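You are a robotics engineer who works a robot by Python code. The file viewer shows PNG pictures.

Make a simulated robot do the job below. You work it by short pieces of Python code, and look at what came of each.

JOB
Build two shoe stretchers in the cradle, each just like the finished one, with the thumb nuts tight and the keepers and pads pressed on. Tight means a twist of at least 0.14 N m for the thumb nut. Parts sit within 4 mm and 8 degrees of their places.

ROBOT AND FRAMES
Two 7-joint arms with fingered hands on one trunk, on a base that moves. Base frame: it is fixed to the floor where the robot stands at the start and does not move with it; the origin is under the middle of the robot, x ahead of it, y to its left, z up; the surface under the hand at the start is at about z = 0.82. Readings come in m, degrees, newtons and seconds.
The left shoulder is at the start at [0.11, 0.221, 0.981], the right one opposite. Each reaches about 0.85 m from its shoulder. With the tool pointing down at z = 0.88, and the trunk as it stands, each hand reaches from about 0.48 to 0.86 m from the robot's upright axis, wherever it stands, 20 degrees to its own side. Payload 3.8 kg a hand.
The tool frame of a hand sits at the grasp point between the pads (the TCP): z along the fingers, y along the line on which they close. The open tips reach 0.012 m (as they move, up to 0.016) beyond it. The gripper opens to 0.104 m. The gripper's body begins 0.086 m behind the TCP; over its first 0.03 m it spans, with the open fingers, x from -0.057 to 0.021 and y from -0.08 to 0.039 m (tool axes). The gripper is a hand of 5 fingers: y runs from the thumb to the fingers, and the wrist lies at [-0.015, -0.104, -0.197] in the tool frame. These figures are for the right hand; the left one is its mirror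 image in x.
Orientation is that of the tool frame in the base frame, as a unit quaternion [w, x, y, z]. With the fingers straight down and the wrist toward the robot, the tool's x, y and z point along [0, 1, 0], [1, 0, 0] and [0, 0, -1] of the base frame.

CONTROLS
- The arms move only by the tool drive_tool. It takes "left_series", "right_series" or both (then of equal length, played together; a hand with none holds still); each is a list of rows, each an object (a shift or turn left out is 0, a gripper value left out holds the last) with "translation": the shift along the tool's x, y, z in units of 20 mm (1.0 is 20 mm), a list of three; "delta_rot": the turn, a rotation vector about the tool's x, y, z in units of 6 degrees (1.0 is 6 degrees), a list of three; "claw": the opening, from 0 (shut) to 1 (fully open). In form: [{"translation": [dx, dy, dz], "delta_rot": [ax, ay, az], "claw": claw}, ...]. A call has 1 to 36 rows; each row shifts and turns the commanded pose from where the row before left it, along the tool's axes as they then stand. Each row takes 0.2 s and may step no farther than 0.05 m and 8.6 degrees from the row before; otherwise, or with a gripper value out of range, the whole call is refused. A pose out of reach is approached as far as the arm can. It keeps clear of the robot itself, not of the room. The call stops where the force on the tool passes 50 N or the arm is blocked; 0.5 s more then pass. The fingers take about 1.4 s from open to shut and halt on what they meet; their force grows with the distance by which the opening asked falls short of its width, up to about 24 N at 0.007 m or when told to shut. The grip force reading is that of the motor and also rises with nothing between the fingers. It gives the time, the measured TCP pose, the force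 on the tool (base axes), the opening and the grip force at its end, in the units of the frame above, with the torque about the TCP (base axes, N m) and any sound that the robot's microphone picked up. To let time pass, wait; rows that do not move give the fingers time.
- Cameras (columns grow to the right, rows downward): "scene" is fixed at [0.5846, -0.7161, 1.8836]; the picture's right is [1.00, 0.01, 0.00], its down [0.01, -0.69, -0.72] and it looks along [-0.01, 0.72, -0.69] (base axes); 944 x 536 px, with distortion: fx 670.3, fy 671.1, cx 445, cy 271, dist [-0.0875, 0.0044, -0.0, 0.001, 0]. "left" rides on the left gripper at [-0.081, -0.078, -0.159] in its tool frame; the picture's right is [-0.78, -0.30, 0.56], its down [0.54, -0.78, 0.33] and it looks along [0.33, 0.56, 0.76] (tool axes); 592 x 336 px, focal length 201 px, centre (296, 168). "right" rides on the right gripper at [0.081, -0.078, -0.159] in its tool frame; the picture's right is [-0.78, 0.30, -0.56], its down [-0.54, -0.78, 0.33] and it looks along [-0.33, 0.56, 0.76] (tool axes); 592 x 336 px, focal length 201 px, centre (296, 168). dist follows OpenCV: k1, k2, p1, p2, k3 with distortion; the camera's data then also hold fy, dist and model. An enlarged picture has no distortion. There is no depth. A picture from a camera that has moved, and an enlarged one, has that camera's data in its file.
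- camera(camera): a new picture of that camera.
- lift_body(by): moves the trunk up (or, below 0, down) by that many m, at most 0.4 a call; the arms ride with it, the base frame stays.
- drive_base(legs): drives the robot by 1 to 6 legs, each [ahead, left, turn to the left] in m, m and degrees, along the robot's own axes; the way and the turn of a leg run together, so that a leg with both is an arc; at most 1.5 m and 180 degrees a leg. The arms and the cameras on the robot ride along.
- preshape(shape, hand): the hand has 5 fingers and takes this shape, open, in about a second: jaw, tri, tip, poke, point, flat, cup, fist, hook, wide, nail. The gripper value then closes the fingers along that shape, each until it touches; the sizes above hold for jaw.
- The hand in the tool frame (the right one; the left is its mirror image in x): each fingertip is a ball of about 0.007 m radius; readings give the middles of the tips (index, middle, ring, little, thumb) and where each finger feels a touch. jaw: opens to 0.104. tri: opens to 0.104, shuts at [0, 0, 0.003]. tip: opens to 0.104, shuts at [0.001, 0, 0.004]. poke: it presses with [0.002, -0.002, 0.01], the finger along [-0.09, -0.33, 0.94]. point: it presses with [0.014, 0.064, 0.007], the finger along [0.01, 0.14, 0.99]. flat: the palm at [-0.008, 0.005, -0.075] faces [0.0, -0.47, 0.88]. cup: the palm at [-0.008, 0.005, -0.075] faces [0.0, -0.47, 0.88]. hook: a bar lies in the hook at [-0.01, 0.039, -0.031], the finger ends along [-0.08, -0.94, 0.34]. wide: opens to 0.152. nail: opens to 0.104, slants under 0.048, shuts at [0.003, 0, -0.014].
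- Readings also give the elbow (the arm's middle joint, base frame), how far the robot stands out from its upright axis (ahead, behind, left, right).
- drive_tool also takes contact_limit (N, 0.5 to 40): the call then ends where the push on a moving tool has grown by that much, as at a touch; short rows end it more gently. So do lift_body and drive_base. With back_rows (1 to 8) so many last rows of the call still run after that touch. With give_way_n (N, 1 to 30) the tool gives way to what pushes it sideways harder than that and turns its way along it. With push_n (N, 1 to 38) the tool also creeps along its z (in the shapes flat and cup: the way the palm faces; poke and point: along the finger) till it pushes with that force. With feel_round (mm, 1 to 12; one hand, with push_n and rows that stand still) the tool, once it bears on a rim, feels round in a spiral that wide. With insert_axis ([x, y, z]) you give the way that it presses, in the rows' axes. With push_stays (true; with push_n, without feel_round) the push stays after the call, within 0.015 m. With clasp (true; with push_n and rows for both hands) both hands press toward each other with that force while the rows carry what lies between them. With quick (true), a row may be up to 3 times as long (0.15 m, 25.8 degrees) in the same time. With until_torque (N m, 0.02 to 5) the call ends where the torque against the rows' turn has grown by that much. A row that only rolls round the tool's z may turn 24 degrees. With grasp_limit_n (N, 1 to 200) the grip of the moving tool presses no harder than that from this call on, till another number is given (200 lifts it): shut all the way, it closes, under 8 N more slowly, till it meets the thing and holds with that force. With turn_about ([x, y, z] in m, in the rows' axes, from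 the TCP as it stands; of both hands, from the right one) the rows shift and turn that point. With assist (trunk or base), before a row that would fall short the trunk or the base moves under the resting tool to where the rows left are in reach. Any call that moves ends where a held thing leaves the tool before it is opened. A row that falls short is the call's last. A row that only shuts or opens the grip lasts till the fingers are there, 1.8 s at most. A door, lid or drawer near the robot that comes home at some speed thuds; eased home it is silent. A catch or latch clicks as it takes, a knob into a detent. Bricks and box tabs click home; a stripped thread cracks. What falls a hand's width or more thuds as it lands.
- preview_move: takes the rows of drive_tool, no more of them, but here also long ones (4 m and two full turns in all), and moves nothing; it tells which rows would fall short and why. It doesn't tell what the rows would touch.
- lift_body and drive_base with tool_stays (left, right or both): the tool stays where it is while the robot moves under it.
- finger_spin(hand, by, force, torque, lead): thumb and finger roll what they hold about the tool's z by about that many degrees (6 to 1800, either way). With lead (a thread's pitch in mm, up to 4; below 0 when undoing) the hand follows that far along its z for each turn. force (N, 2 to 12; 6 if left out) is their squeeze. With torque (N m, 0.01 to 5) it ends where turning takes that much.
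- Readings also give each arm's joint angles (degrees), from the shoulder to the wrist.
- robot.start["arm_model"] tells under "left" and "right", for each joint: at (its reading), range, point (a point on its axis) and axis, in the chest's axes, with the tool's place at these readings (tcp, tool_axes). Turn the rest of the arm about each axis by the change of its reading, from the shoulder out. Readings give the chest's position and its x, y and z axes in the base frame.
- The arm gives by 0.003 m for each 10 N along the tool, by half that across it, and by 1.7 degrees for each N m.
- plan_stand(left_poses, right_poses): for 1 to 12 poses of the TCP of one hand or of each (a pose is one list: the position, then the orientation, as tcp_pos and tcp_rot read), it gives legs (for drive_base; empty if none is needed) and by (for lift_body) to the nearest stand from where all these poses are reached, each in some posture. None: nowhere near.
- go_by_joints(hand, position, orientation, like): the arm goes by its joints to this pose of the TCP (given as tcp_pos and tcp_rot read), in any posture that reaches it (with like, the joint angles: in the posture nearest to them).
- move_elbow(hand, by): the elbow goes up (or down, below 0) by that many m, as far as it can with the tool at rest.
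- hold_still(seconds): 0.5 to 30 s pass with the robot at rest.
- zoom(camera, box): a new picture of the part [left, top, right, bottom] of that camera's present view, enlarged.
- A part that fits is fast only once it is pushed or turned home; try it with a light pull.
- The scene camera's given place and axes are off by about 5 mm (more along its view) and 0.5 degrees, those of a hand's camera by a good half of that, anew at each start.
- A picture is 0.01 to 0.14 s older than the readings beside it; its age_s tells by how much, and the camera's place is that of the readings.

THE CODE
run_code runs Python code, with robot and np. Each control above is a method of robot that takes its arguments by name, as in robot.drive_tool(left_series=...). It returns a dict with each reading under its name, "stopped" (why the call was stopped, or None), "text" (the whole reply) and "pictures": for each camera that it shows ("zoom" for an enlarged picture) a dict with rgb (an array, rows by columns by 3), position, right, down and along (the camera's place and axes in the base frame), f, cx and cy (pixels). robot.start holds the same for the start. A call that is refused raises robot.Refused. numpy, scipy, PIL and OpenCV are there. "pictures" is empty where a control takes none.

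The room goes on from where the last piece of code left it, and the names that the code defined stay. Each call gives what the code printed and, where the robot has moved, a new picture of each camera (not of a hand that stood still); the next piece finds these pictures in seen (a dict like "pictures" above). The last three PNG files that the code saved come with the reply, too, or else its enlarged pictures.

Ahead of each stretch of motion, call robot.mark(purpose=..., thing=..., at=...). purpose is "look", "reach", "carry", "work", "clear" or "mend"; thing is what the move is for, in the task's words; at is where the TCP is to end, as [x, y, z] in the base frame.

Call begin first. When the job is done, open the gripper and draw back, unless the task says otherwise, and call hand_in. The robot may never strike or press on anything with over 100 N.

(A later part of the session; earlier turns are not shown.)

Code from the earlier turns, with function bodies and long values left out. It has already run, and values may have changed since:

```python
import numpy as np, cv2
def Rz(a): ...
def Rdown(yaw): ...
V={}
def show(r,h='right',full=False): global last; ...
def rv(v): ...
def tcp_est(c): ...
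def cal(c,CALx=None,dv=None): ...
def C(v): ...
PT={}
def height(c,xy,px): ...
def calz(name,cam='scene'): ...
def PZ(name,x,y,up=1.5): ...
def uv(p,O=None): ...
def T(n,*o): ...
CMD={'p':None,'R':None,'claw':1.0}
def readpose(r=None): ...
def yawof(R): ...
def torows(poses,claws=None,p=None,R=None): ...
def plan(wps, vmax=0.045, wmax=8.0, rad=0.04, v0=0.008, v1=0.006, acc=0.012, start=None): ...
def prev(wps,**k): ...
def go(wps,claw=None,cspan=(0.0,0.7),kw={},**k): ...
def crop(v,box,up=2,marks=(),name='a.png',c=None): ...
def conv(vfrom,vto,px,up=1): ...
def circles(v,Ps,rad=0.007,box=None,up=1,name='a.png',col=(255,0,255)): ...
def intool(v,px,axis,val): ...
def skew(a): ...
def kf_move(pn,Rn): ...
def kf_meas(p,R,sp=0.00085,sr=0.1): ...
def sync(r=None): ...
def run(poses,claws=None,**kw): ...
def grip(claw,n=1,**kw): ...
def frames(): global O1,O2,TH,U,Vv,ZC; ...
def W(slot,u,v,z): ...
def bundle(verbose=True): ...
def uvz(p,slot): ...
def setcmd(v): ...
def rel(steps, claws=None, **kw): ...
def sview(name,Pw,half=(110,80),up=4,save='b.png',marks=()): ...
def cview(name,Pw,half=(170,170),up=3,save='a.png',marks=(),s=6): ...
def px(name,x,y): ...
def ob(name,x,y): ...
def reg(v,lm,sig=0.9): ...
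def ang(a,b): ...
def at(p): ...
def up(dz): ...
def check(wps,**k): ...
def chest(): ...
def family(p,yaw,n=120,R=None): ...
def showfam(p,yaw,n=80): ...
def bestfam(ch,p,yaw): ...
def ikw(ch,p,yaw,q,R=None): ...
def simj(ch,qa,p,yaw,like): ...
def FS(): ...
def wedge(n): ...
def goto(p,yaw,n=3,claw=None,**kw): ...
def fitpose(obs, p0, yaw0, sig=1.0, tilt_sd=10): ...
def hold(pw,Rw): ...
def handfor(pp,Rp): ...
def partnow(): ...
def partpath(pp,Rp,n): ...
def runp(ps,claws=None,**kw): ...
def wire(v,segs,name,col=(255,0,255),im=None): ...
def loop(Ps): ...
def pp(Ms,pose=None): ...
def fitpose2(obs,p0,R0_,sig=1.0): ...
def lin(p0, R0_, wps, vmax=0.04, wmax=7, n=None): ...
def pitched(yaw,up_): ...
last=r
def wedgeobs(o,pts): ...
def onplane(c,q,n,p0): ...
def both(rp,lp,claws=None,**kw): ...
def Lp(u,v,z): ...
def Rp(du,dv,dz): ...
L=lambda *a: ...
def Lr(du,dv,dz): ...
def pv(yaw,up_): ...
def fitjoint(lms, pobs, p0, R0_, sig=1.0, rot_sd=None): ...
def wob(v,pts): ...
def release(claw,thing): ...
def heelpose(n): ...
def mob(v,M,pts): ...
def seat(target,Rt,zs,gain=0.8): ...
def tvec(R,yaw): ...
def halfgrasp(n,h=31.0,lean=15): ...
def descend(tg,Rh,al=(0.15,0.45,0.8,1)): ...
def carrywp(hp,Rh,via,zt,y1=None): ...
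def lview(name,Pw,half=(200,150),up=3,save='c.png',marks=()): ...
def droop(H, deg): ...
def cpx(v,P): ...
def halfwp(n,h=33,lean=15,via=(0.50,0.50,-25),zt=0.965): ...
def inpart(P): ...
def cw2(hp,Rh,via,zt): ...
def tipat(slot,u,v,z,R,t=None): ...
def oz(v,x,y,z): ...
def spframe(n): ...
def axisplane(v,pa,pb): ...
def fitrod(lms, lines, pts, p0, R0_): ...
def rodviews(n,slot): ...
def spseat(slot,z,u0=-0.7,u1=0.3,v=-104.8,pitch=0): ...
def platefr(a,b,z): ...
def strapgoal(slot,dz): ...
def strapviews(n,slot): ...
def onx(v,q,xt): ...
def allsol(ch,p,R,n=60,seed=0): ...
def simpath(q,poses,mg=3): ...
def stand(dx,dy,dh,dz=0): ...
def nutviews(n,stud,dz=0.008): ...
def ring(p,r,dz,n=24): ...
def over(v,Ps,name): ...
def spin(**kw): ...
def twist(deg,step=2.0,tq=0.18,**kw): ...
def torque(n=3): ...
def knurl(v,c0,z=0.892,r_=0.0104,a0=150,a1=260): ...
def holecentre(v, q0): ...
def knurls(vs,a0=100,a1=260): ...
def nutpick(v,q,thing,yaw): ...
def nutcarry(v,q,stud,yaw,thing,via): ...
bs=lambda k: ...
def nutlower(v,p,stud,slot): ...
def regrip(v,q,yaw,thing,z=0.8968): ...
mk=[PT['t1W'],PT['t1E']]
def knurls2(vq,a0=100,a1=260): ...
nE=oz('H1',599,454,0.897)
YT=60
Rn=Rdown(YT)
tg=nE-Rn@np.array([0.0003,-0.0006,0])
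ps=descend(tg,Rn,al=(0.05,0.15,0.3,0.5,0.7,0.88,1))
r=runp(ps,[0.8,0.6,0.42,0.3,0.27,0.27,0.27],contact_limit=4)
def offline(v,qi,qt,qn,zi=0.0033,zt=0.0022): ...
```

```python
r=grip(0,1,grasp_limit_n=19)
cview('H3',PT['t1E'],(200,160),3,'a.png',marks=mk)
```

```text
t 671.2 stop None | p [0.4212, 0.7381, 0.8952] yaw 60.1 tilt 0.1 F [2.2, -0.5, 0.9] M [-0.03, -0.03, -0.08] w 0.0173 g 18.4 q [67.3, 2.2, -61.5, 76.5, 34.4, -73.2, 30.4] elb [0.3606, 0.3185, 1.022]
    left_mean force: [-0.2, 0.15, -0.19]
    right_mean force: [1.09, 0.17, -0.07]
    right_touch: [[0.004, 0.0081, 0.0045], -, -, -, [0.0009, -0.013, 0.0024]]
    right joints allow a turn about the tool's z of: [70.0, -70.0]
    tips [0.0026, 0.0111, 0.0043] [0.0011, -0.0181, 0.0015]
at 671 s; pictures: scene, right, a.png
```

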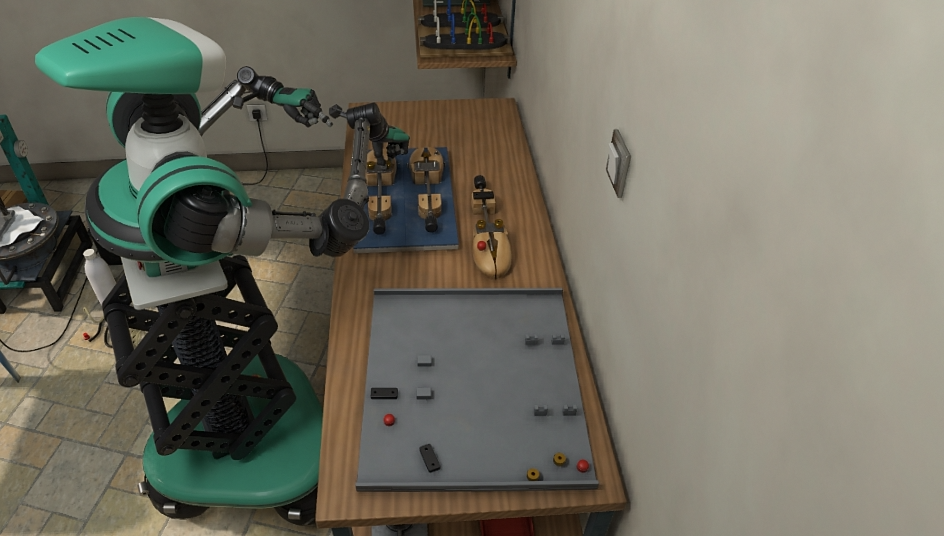

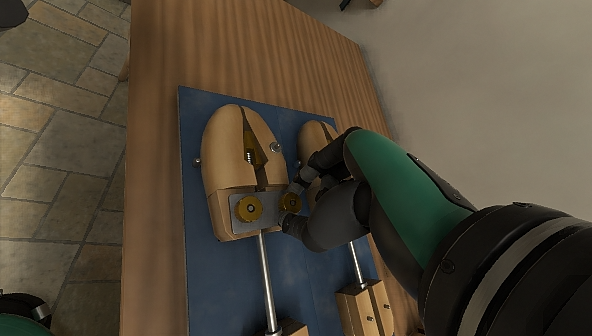

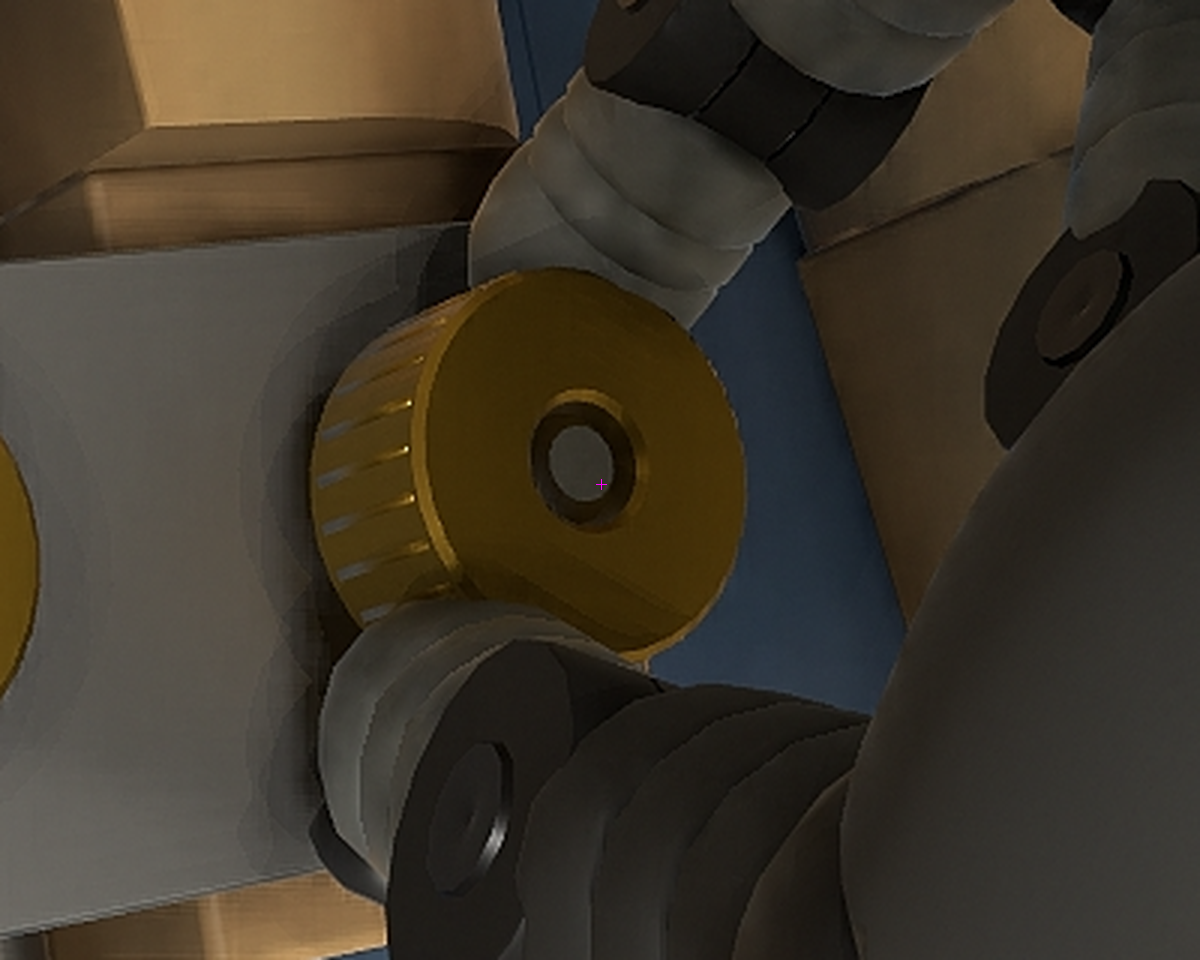

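```python
ax=offline('H3',(587,265),(453,735),(581,462),zi=0.0043,zt=0.0018)
robot.mark(purpose='work',thing='second thumb nut',at=at(CMD['p']))
r=twist(10,step=2.0,tq=0.24,turn_about=[float(ax[0]),float(ax[1]),0.0],contact_limit=6); torque(2)
cview('H4',PT['t1E'],(200,160),3,'b.png',marks=mk); knurls(['H1','H3','H4'])
```

```text
H3 index [ 2.8 11.2] thumb [  2.3 -17.4] nut [ 2.1 -2.3 -1.6] off x -0.43
t 672.6 stop None | p [0.4214, 0.7367, 0.8942] yaw 50.5 tilt 0.2 F [2.1, 0.6, 1.5] M [0.03, -0.02, 0.05] w 0.0152 g 18.6 q [66.9, 0.4, -62.1, 76.7, 28.1, -77.6, 40.9] elb [0.3543, 0.3271, 1.0191]
    right_touch: [[0.0008, 0.0075, 0.0047], -, -, -, [-0.0006, -0.0134, 0.0027]]
    right joints allow a turn about the tool's z of: [60.0, -80.0]
   tips [0.0012, 0.0114, 0.004] [-0.0005, -0.018, 0.002]
Mz [0.04, 0.06] mean [ 0.01  -0.025  0.05 ] F [2.  1.1 0.3] g 19.0
H1 [0.4195 0.7372 0.897 ]
H3 [0.4185 0.7365 0.897 ]
H4 [0.4187 0.735  0.897 ]
at 674 s; pictures: scene, right, b.png, a.png
```

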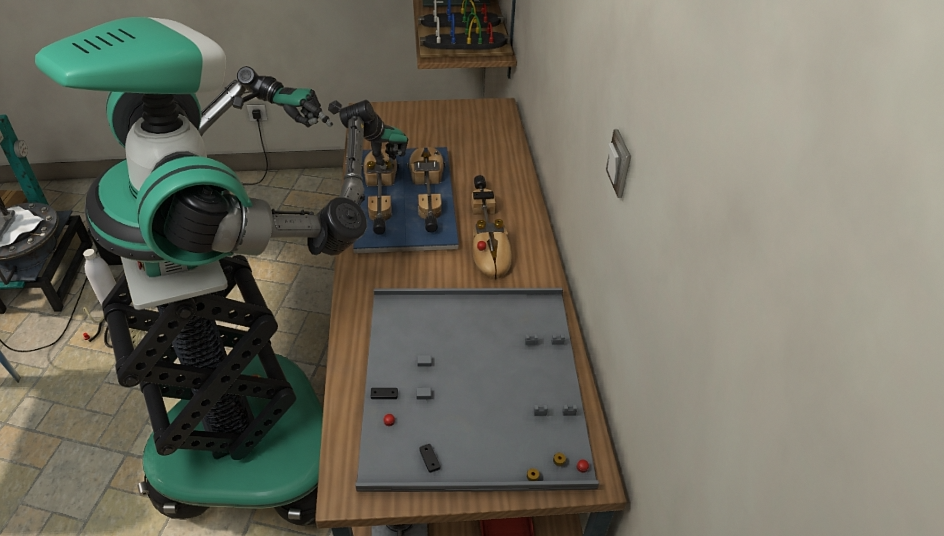

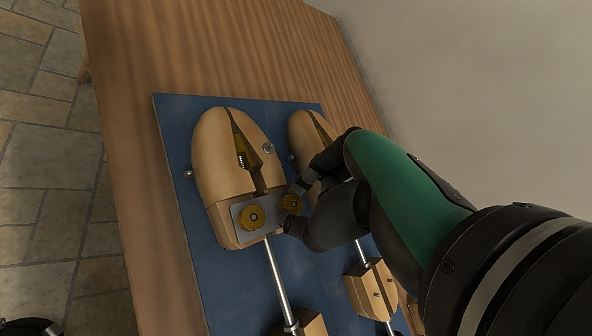

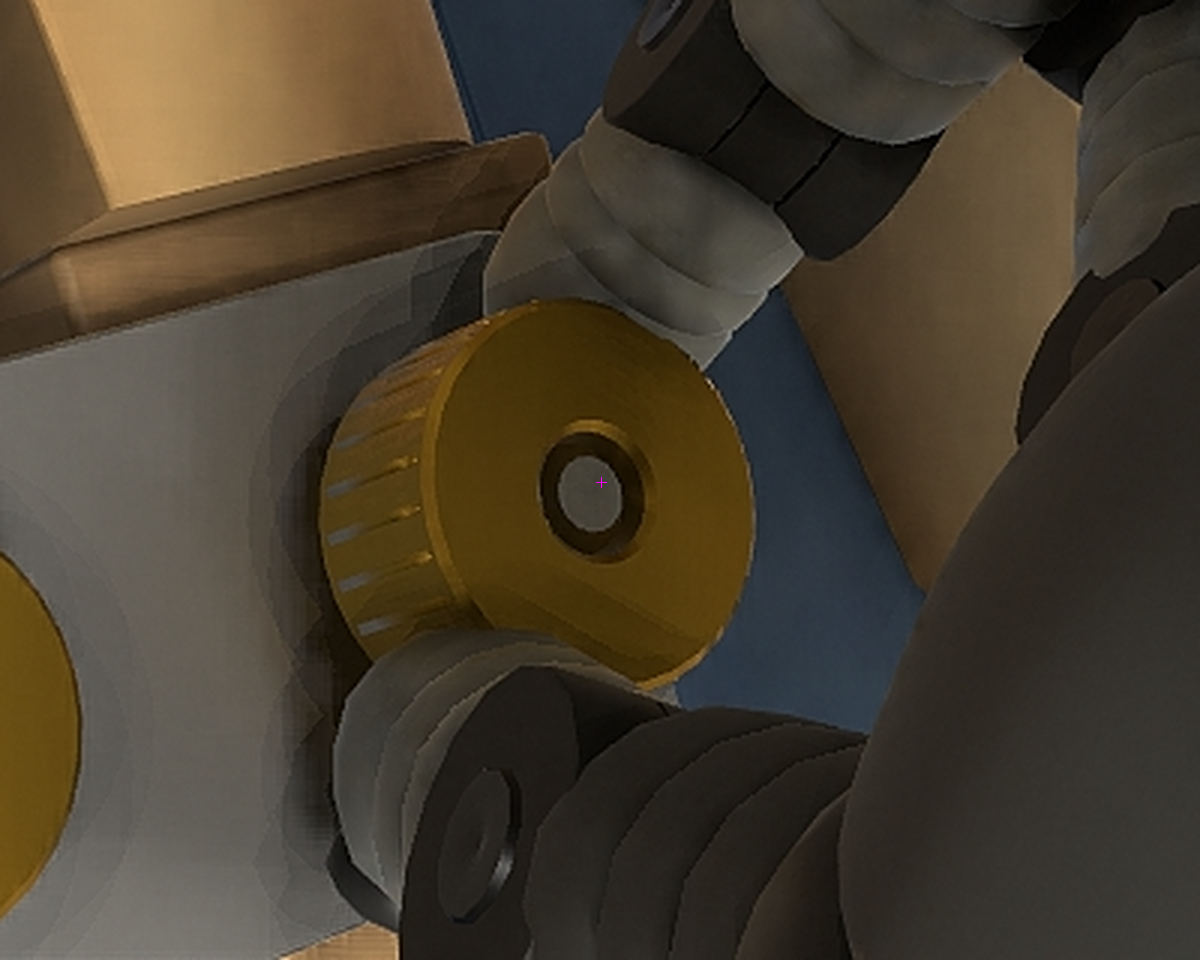

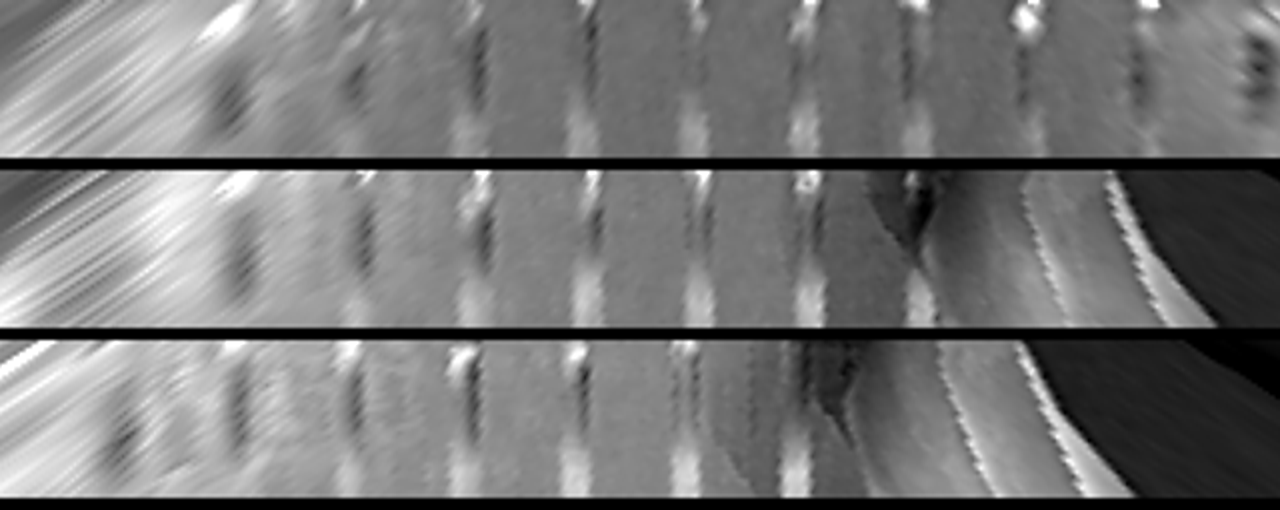

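```python
ax=offline('H4',(602,300),(470,765),(590,494),zi=0.0043,zt=0.002)
r=twist(14,step=2.0,tq=0.16,turn_about=[float(ax[0]),float(ax[1]),0.0],contact_limit=6,grasp_limit_n=21); torque(2)
cview('H5',PT['t1E'],(200,160),3,'b.png',marks=mk); knurls(['H3','H4','H5'])
```

```text
H4 index [ 0.9 10.9] thumb [  0.4 -17.4] nut [ 1.  -2.9 -2.2] off x 0.38
t 676.5 stop None | p [0.4207, 0.7363, 0.8952] yaw 36.7 tilt 0.4 F [2.9, 2.5, -0.8] M [0.0, 0.01, 0.2] w 0.0143 g 21.2 q [69.3, -1.6, -65.8, 75.2, 24.3, -83.3, 56.7] elb [0.3491, 0.3367, 1.0314]
    right_touch: [[-0.0001, 0.0067, 0.0032], -, -, -, [-0.0002, -0.0133, 0.0015]]
    right joints allow a turn about the tool's z of: [50.0, -100.0]
   tips [0.0002, 0.0108, 0.0031] [-0.0011, -0.0174, 0.0017]
Mz [-0.02, 0.01] mean [-0.03  -0.015 -0.005] F [3.7 3.8 1.9] g 0.0
H3 [0.4185 0.7365 0.897 ]
H4 [0.4187 0.735  0.897 ]
H5 [0.4168 0.7356 0.897 ]
at 678 s; pictures: scene, right, b.png, a.png
```

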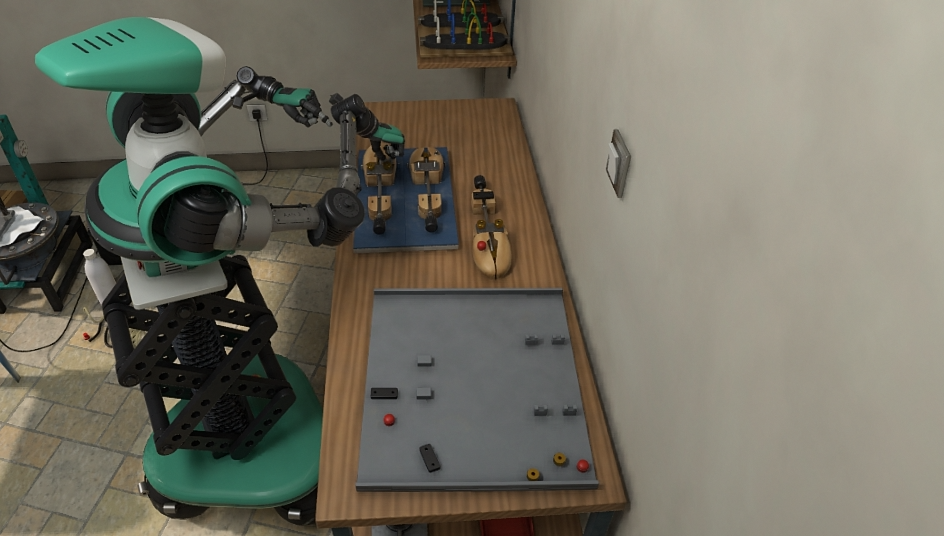

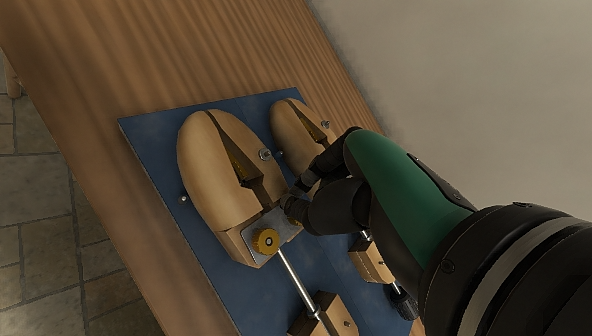

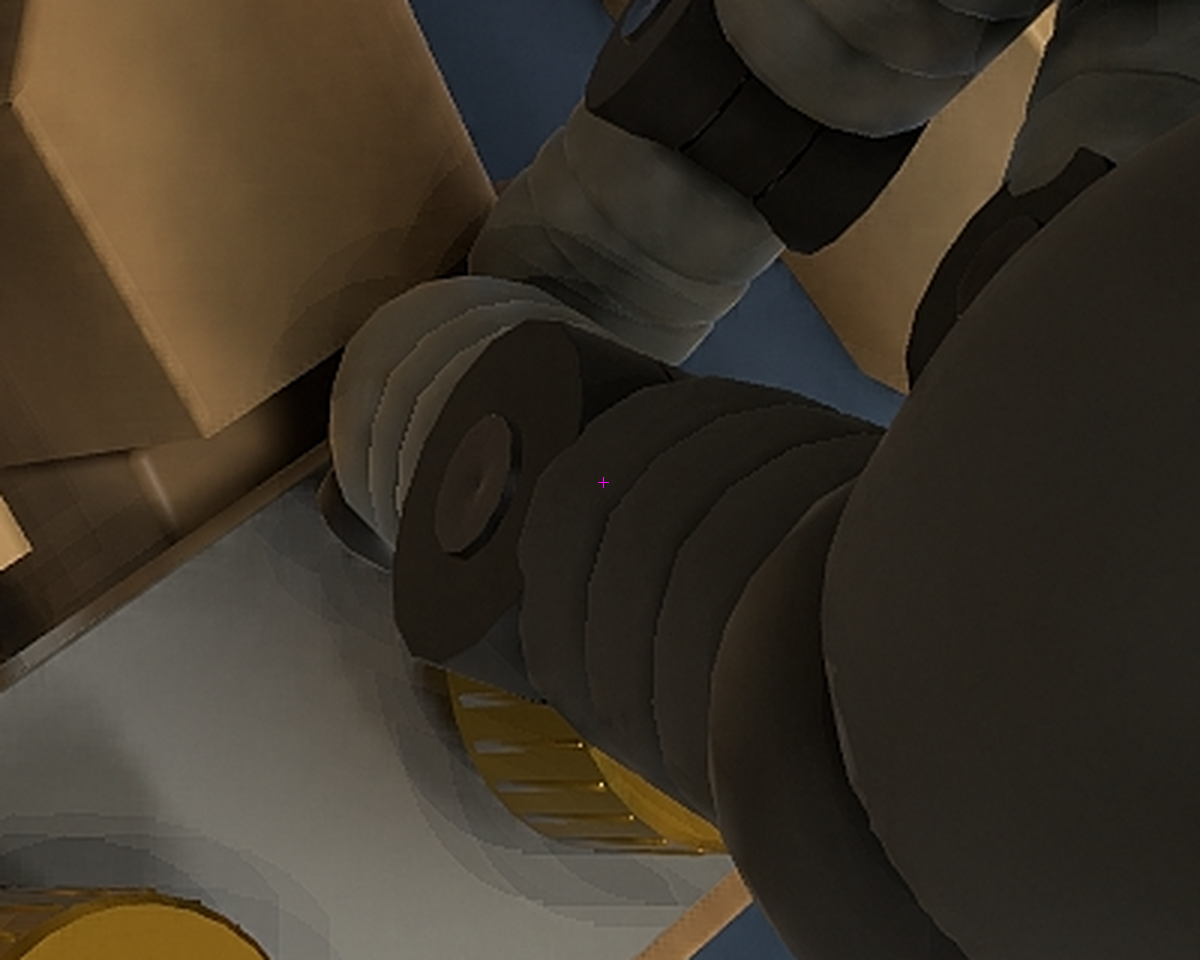

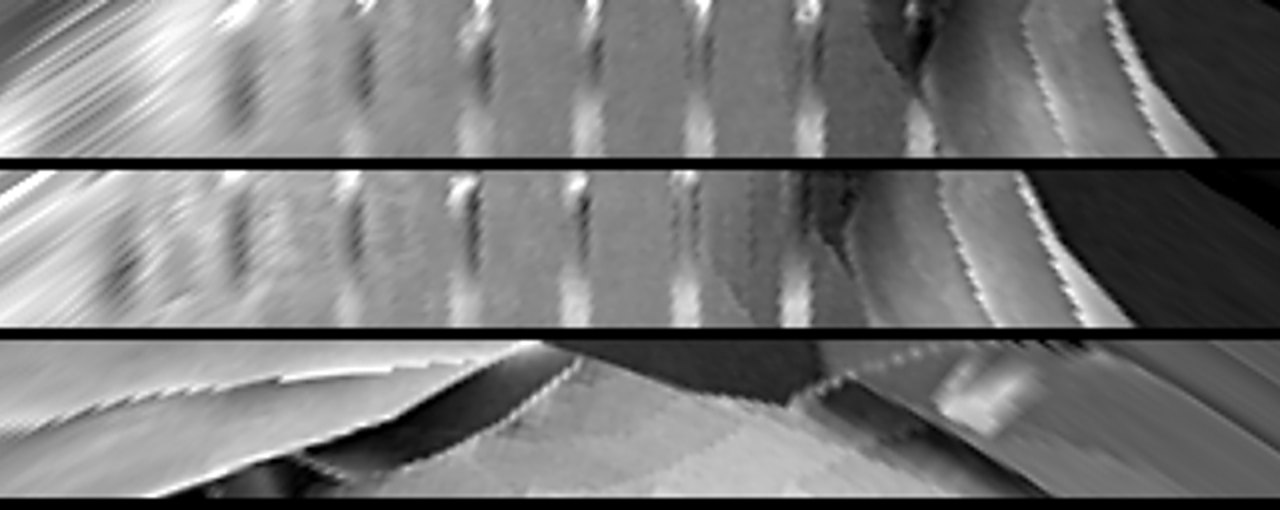

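```python
sync(last); r=robot.hold_still(seconds=0.5); sync(r); show(r); CMD['yaw']=yawof(CMD['R'])
robot.mark(purpose='clear',thing='second thumb nut',at=at(CMD['p']+[0.003,0.003,0.025]))
r=rel([(1.5,1.2,0.4),(3,2.5,1.5),(4,3,5),(4,3,11),(3,2,18),(2,1,23),(2,1,25)],claws=[None,None,None,None,0.15,0.33,0.33]); print(r['right_fingertips'])
cview('H6',PT['t1E'],(330,200),1.9,'b.png',marks=mk); sview('H6s',W(1,10,-30,0.87),(300,230),2,'a.png',marks=mk)
```

```text
t 681.5 stop None | p [0.419, 0.7393, 0.8986] yaw 36.4 tilt 0.3 F [-0.6, 6.0, 4.4] M [0.09, -0.11, -0.03] w 0.0013 g 5.4 q [69.7, -2.3, -65.8, 74.6, 24.1, -83.7, 57.1] elb [0.3512, 0.3416, 1.0316]
    left_mean force: [0.21, -0.56, 0.05]
    right_mean force: [-0.29, 6.28, 4.42]
    right_touch: [[-0.002, 0.0108, 0.0115], -, -, -, [-0.0002, -0.0054, 0.0022]]
t 682.3 stop stopped in row 2 (right hand): the held thing left the tool; the commanded pose is now the measured one | p [0.4179, 0.7406, 0.8991] yaw 36.4 tilt 0.4 F [-1.8, 3.2, -0.1] M [0.03, 0.01, -0.03] w 0.0011 g 6.9 q [69.7, -2.5, -65.8, 74.6, 24.1, -83.6, 57.2] elb [0.35, 0.3424, 1.0338]
    right joints allow a turn about the tool's z of: [50.0, -100.0]
    stopped in row 2 (right hand): the held thing left the tool; the commanded pose is now the measured one
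[[0.0017, 0.0076, 0.0033], [-0.0089, -0.0045, -0.0511], [-0.0246, -0.0068, -0.0591], [-0.0361, -0.0084, -0.0652], [0.0051, -0.0035, 0.0023]]
at 683 s; pictures: scene, b.png, a.png
```

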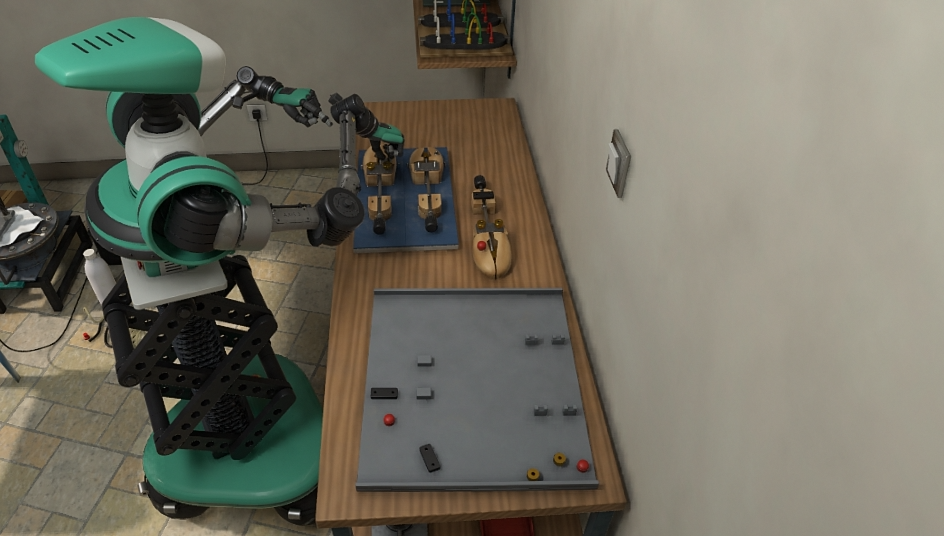

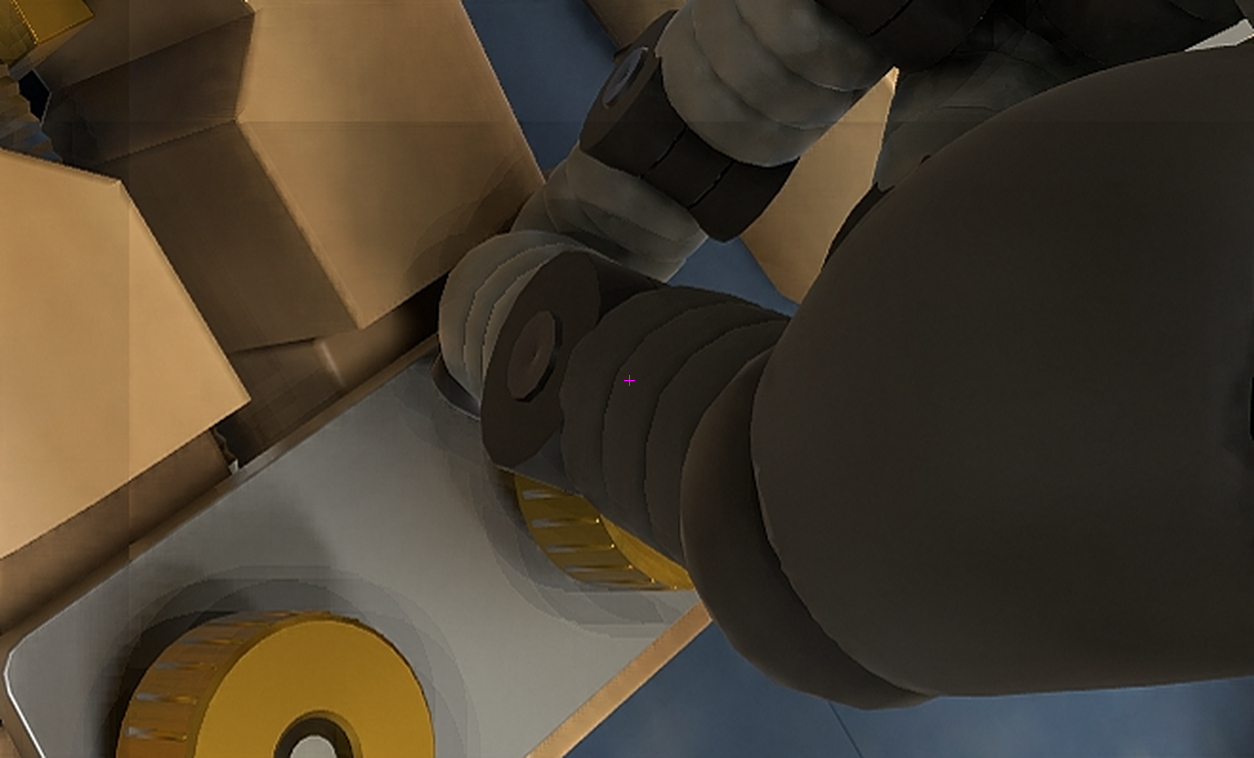

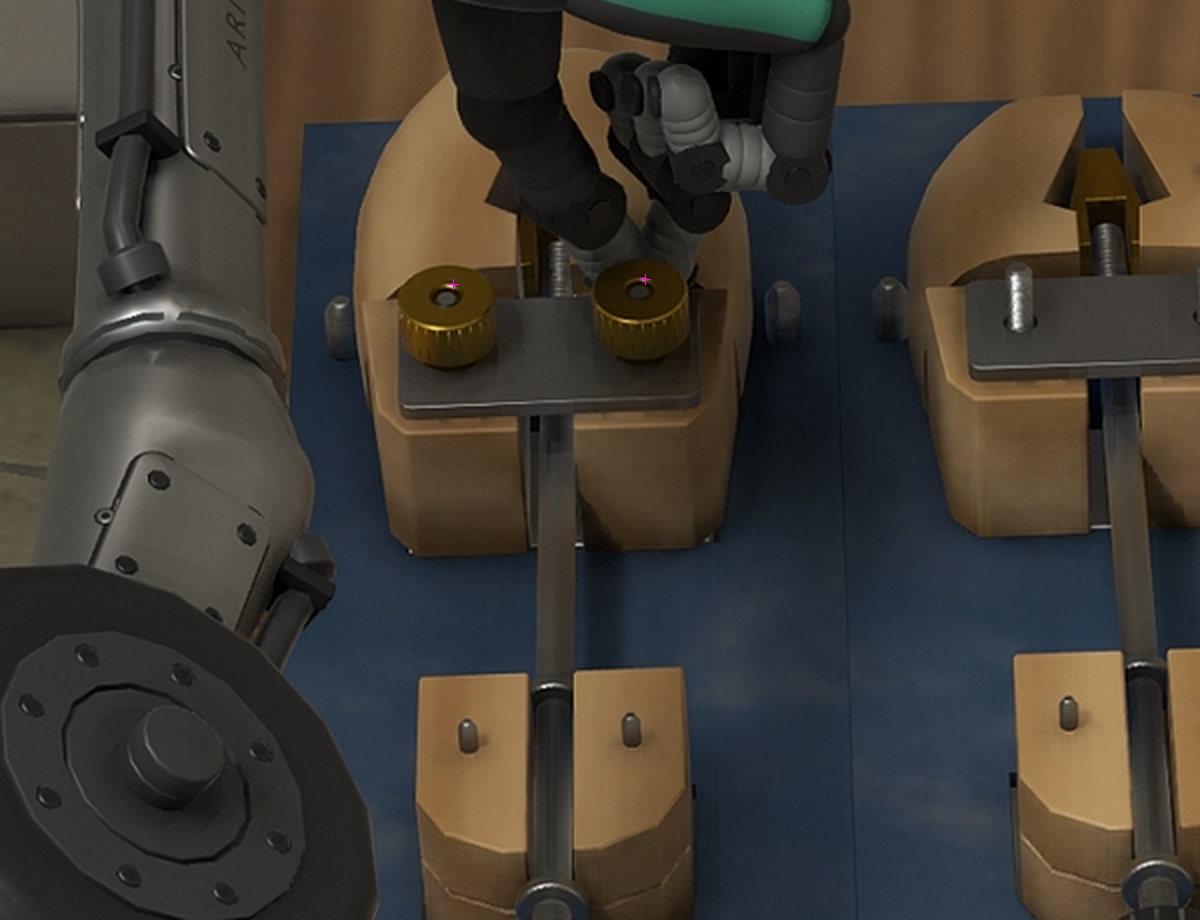

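```python
robot.mark(purpose='mend',thing='toe assembly pitched by my fingers',at=at(CMD['p']+[0,0.008,0.02]))
r=rel([(-0.2,1,0.5),(-0.4,2,1.0),(-0.6,3,1.6),(-0.8,4,2.4),(-1,5,3.4),(-1,6,4.6),(-1,7,6.5),(-1,7.5,9),(-1,7.5,13),(-1,7,18),(-1,6,22)]); print(r['right_fingertips'])
cview('H7',W(1,0,0,0.897),(330,200),1.9,'b.png',marks=mk); sview('H7s',W(1,10,-30,0.87),(300,230),2,'a.png',marks=mk); lview('H7l',W(1,0,-20,0.87),(420,330),1.5,'c.png',marks=mk)
```

```text
t 685.3 stop None | p [0.4166, 0.7454, 0.9212] yaw 36.4 tilt 0.3 F [-0.4, -1.1, -0.3] M [0.03, -0.03, 0.02] w 0.0 g 21.1 q [78.8, -1.3, -73.3, 73.6, 34.1, -82.3, 62.1] elb [0.3652, 0.3474, 1.0726]
    right joints allow a turn about the tool's z of: [50.0, -100.0]
    read-cmd mm [ 0.1 -1.1  0.1] deg [-0.26 -0.26  0.05]
[[0.0025, 0.0063, 0.0039], [-0.0092, -0.0037, -0.0516], [-0.0254, -0.0068, -0.0597], [-0.0347, -0.0078, -0.0659], [0.0013, -0.0019, 0.0019]]
at 685 s; pictures: scene, right, b.png, a.png, c.png
```

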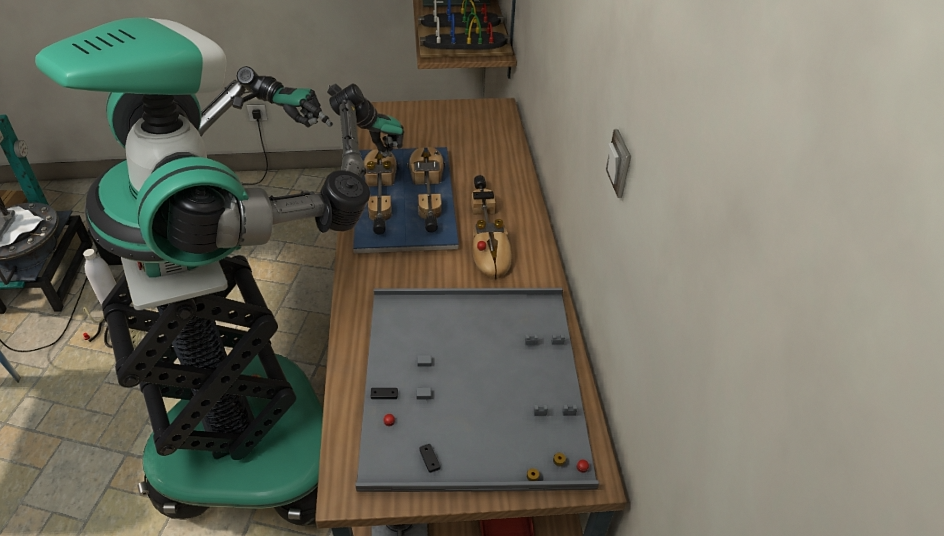

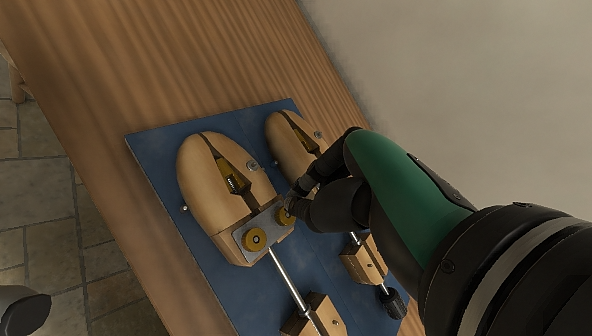

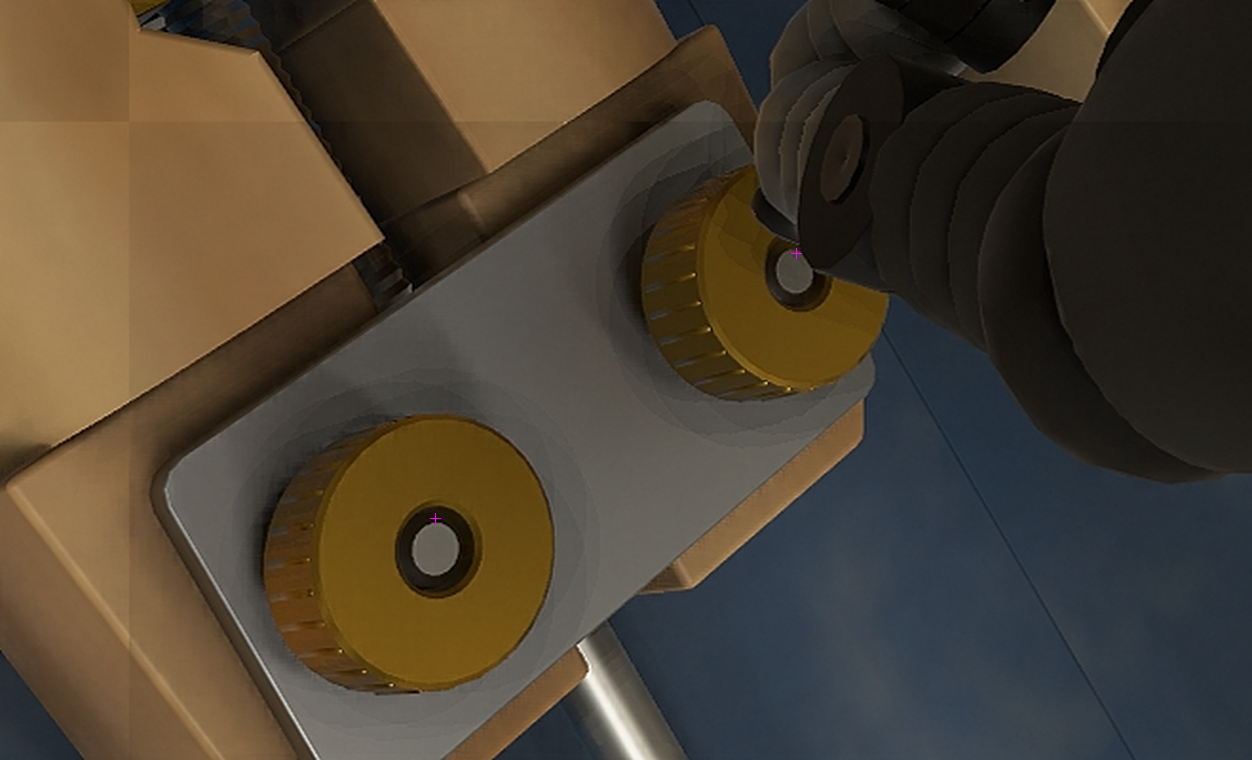

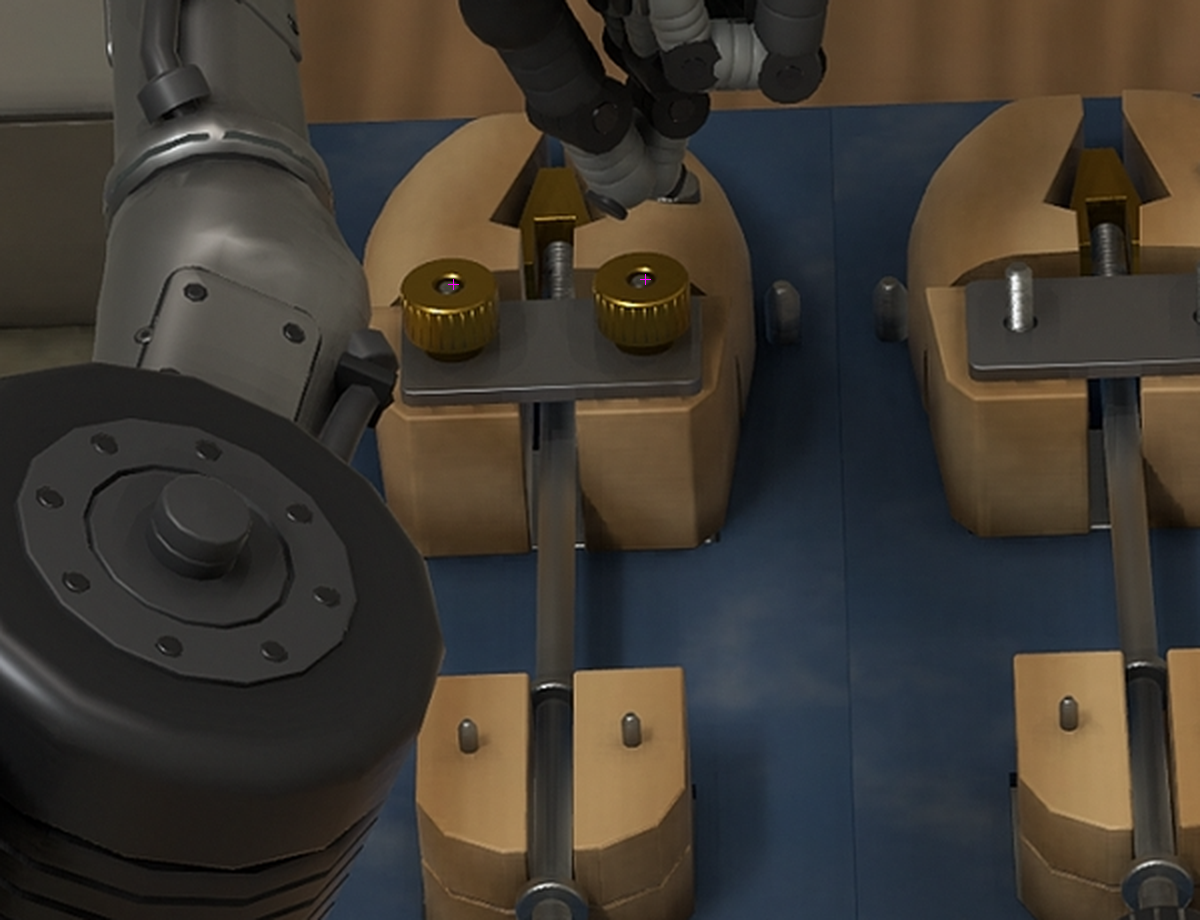

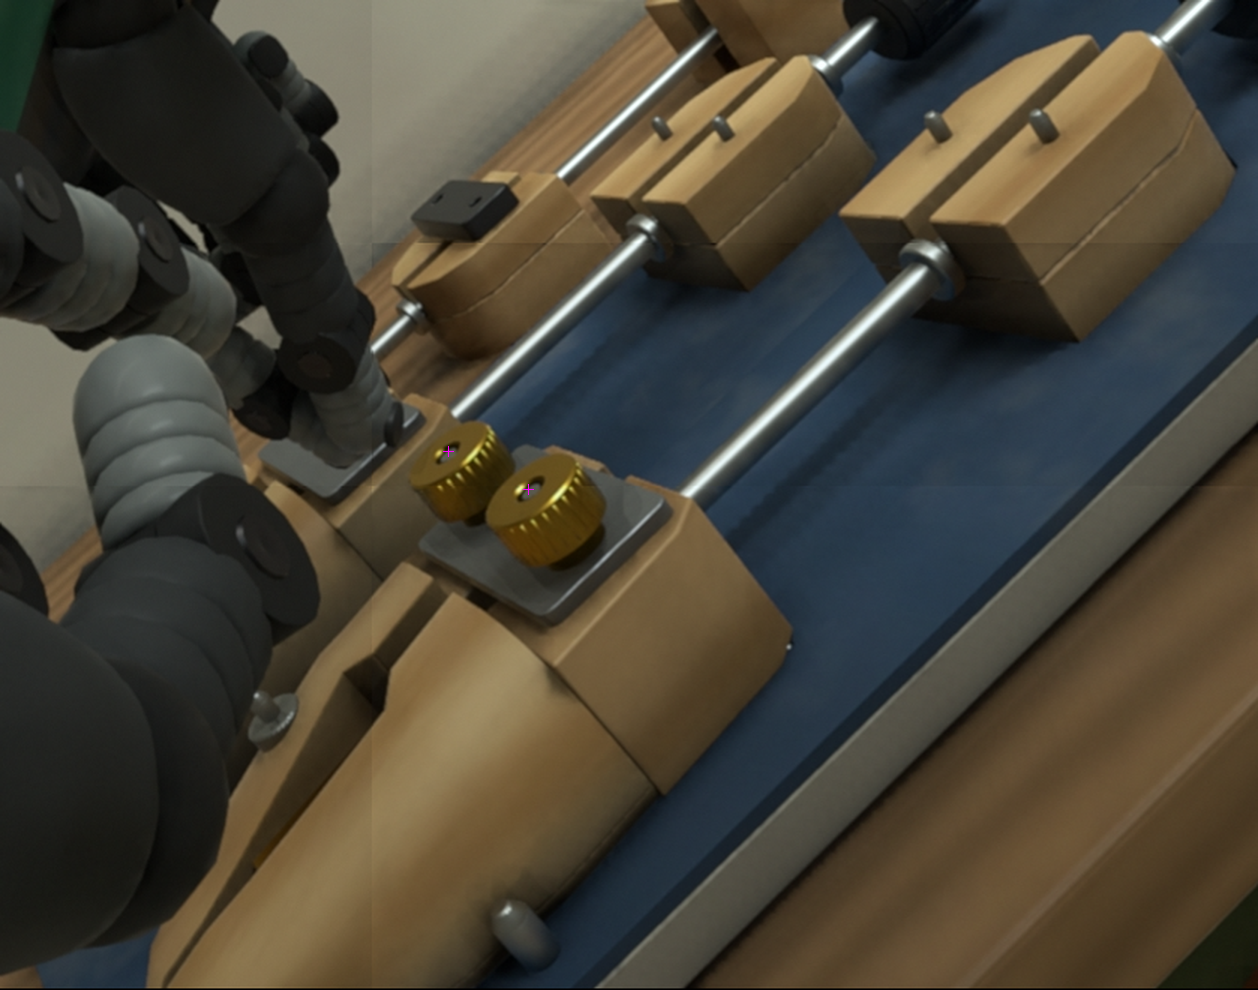

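```python
def phase(v,c0,ref,a0,a1):
    k=knurl(v,c0,a0=a0,a1=a1)[30:]; s=k.mean(0); s=s-cv2.GaussianBlur(s[None],(0,0),30)[0]; A=np.arange(a0,a1,0.25)-ref
    z=(s*np.hanning(len(s))*np.exp(1j*26*np.radians(A))).sum(); return np.degrees(np.angle(z))/26
for v,qE,qW in [('F2',(901,508),(503,586)),('F3',(618,475),(187,397)),('G1',(624,494),(201,645)),('H7',(794,270),(435,548))]:
    e,w_=oz(v,*qE,0.897),oz(v,*qW,0.897); ref=np.degrees(np.arctan2(*(e-w_)[[1,0]])); cp=C(v)['position']; out=[]
    for c0 in (e,w_):
        ac=np.degrees(np.arctan2(*(cp-c0)[[1,0]]))%360; out.append(round(phase(v,c0,ref,ac-40,ac+40),1))
    print(v,'studs',round(ref,1),round(np.linalg.norm(e-w_)*1000,1),'phase E,W',out)
knurls2([('F3',(618,475)),('G1',(624,494)),('H1',(599,454)),('H4',(590,494)),('H7',(794,270))])
```

```text
F2 studs 4.3 42.2 phase E,W [np.float64(3.2), np.float64(-4.2)]
F3 studs 4.5 42.1 phase E,W [np.float64(3.5), np.float64(-4.7)]
G1 studs 4.1 42.2 phase E,W [np.float64(0.0), np.float64(-3.6)]
H7 studs 4.4 42.2 phase E,W [np.float64(-2.1), np.float64(-3.2)]
at 685 s; pictures: c.png
```

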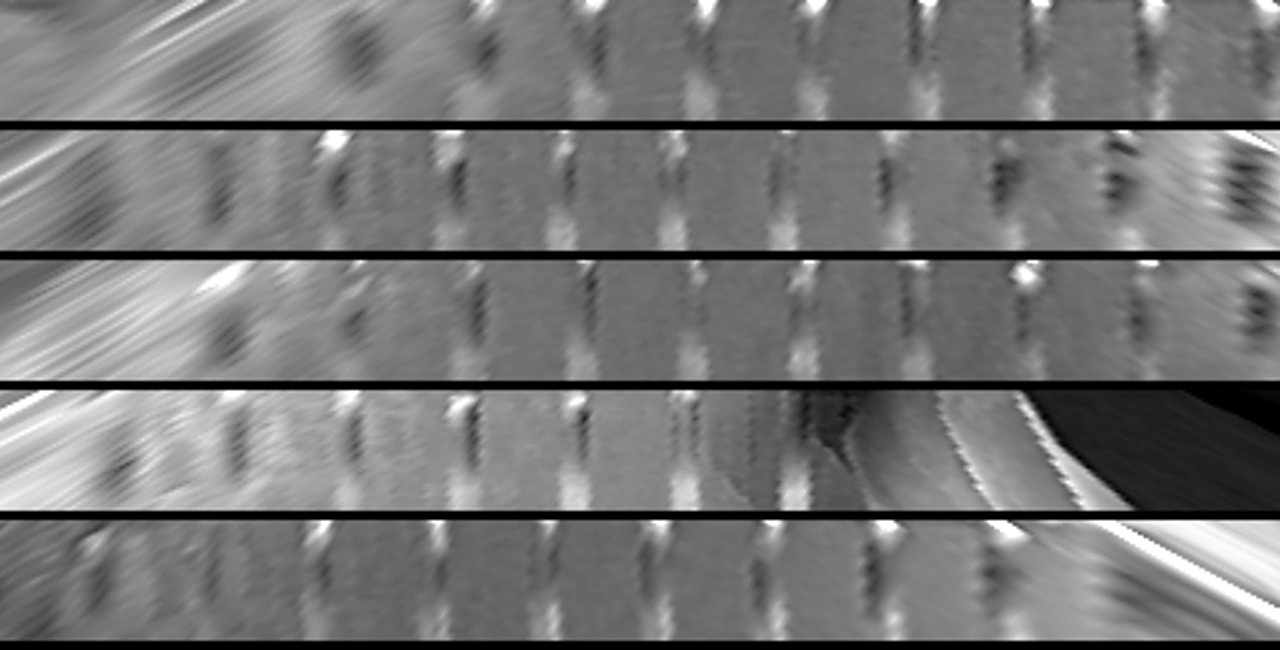

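```python
setcmd('H7'); CMD['yaw']=yawof(CMD['R'])
print('pad2',oz('NS',1058,440,0.837).round(4))
YN=3; tN=PT['n4'].copy(); tN[2]=0.8435; y0=CMD['yaw']
wp=[(CMD['p']+[0.01,-0.02,0.03],y0),(np.array([0.55,0.5,0.96]),28),(np.array([0.67,0.12,0.93]),10),(np.r_[tN[:2],0.90],YN),(np.r_[tN[:2],0.857],YN)]
if check(wp):
    robot.mark(purpose='reach',thing='third thumb nut',at=at(tN))
    r=go(wp,claw=0.32,cspan=(0.05,0.5)); print(r['right_fingertips'])
    cview('I1',PT['n4'],(200,160),3,'a.png',marks=[PT['n4']]); sview('I1s',W(1,60,-30,0.87),(400,230),1.6,'b.png',marks=[PT['t2W'],PT['t2E']])
    lview('I1l',PT['t2W'],(130,100),4.5,'c.png',marks=[PT['t2W'],PT['t2E']])
```

```text
pad2 [ 0.8228 -0.1045  0.837 ]
t 690.9 stop None | p [0.7328, -0.1242, 0.855] yaw 2.8 tilt 0.3 F [0.8, 0.6, -0.1] M [-0.01, 0.03, 0.0] w 0.0327 g 0.2 q [53.7, 83.9, -62.3, 44.3, 113.2, -40.9, -23.5] elb [0.3238, -0.0489, 1.1278]
    right joints allow a turn about the tool's z of: [90.0, -10.0]
    read-cmd mm [ 0.9  1.3 -2. ] deg [ 0.32  0.01 -0.25]
[[0.0, 0.0241, 0.0042], [-0.0088, -0.0038, -0.0471], [-0.0252, -0.0073, -0.0556], [-0.0359, -0.0077, -0.0621], [-0.0001, -0.0246, 0.0031]]
at 691 s; pictures: scene, right, a.png, b.png, c.png
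```

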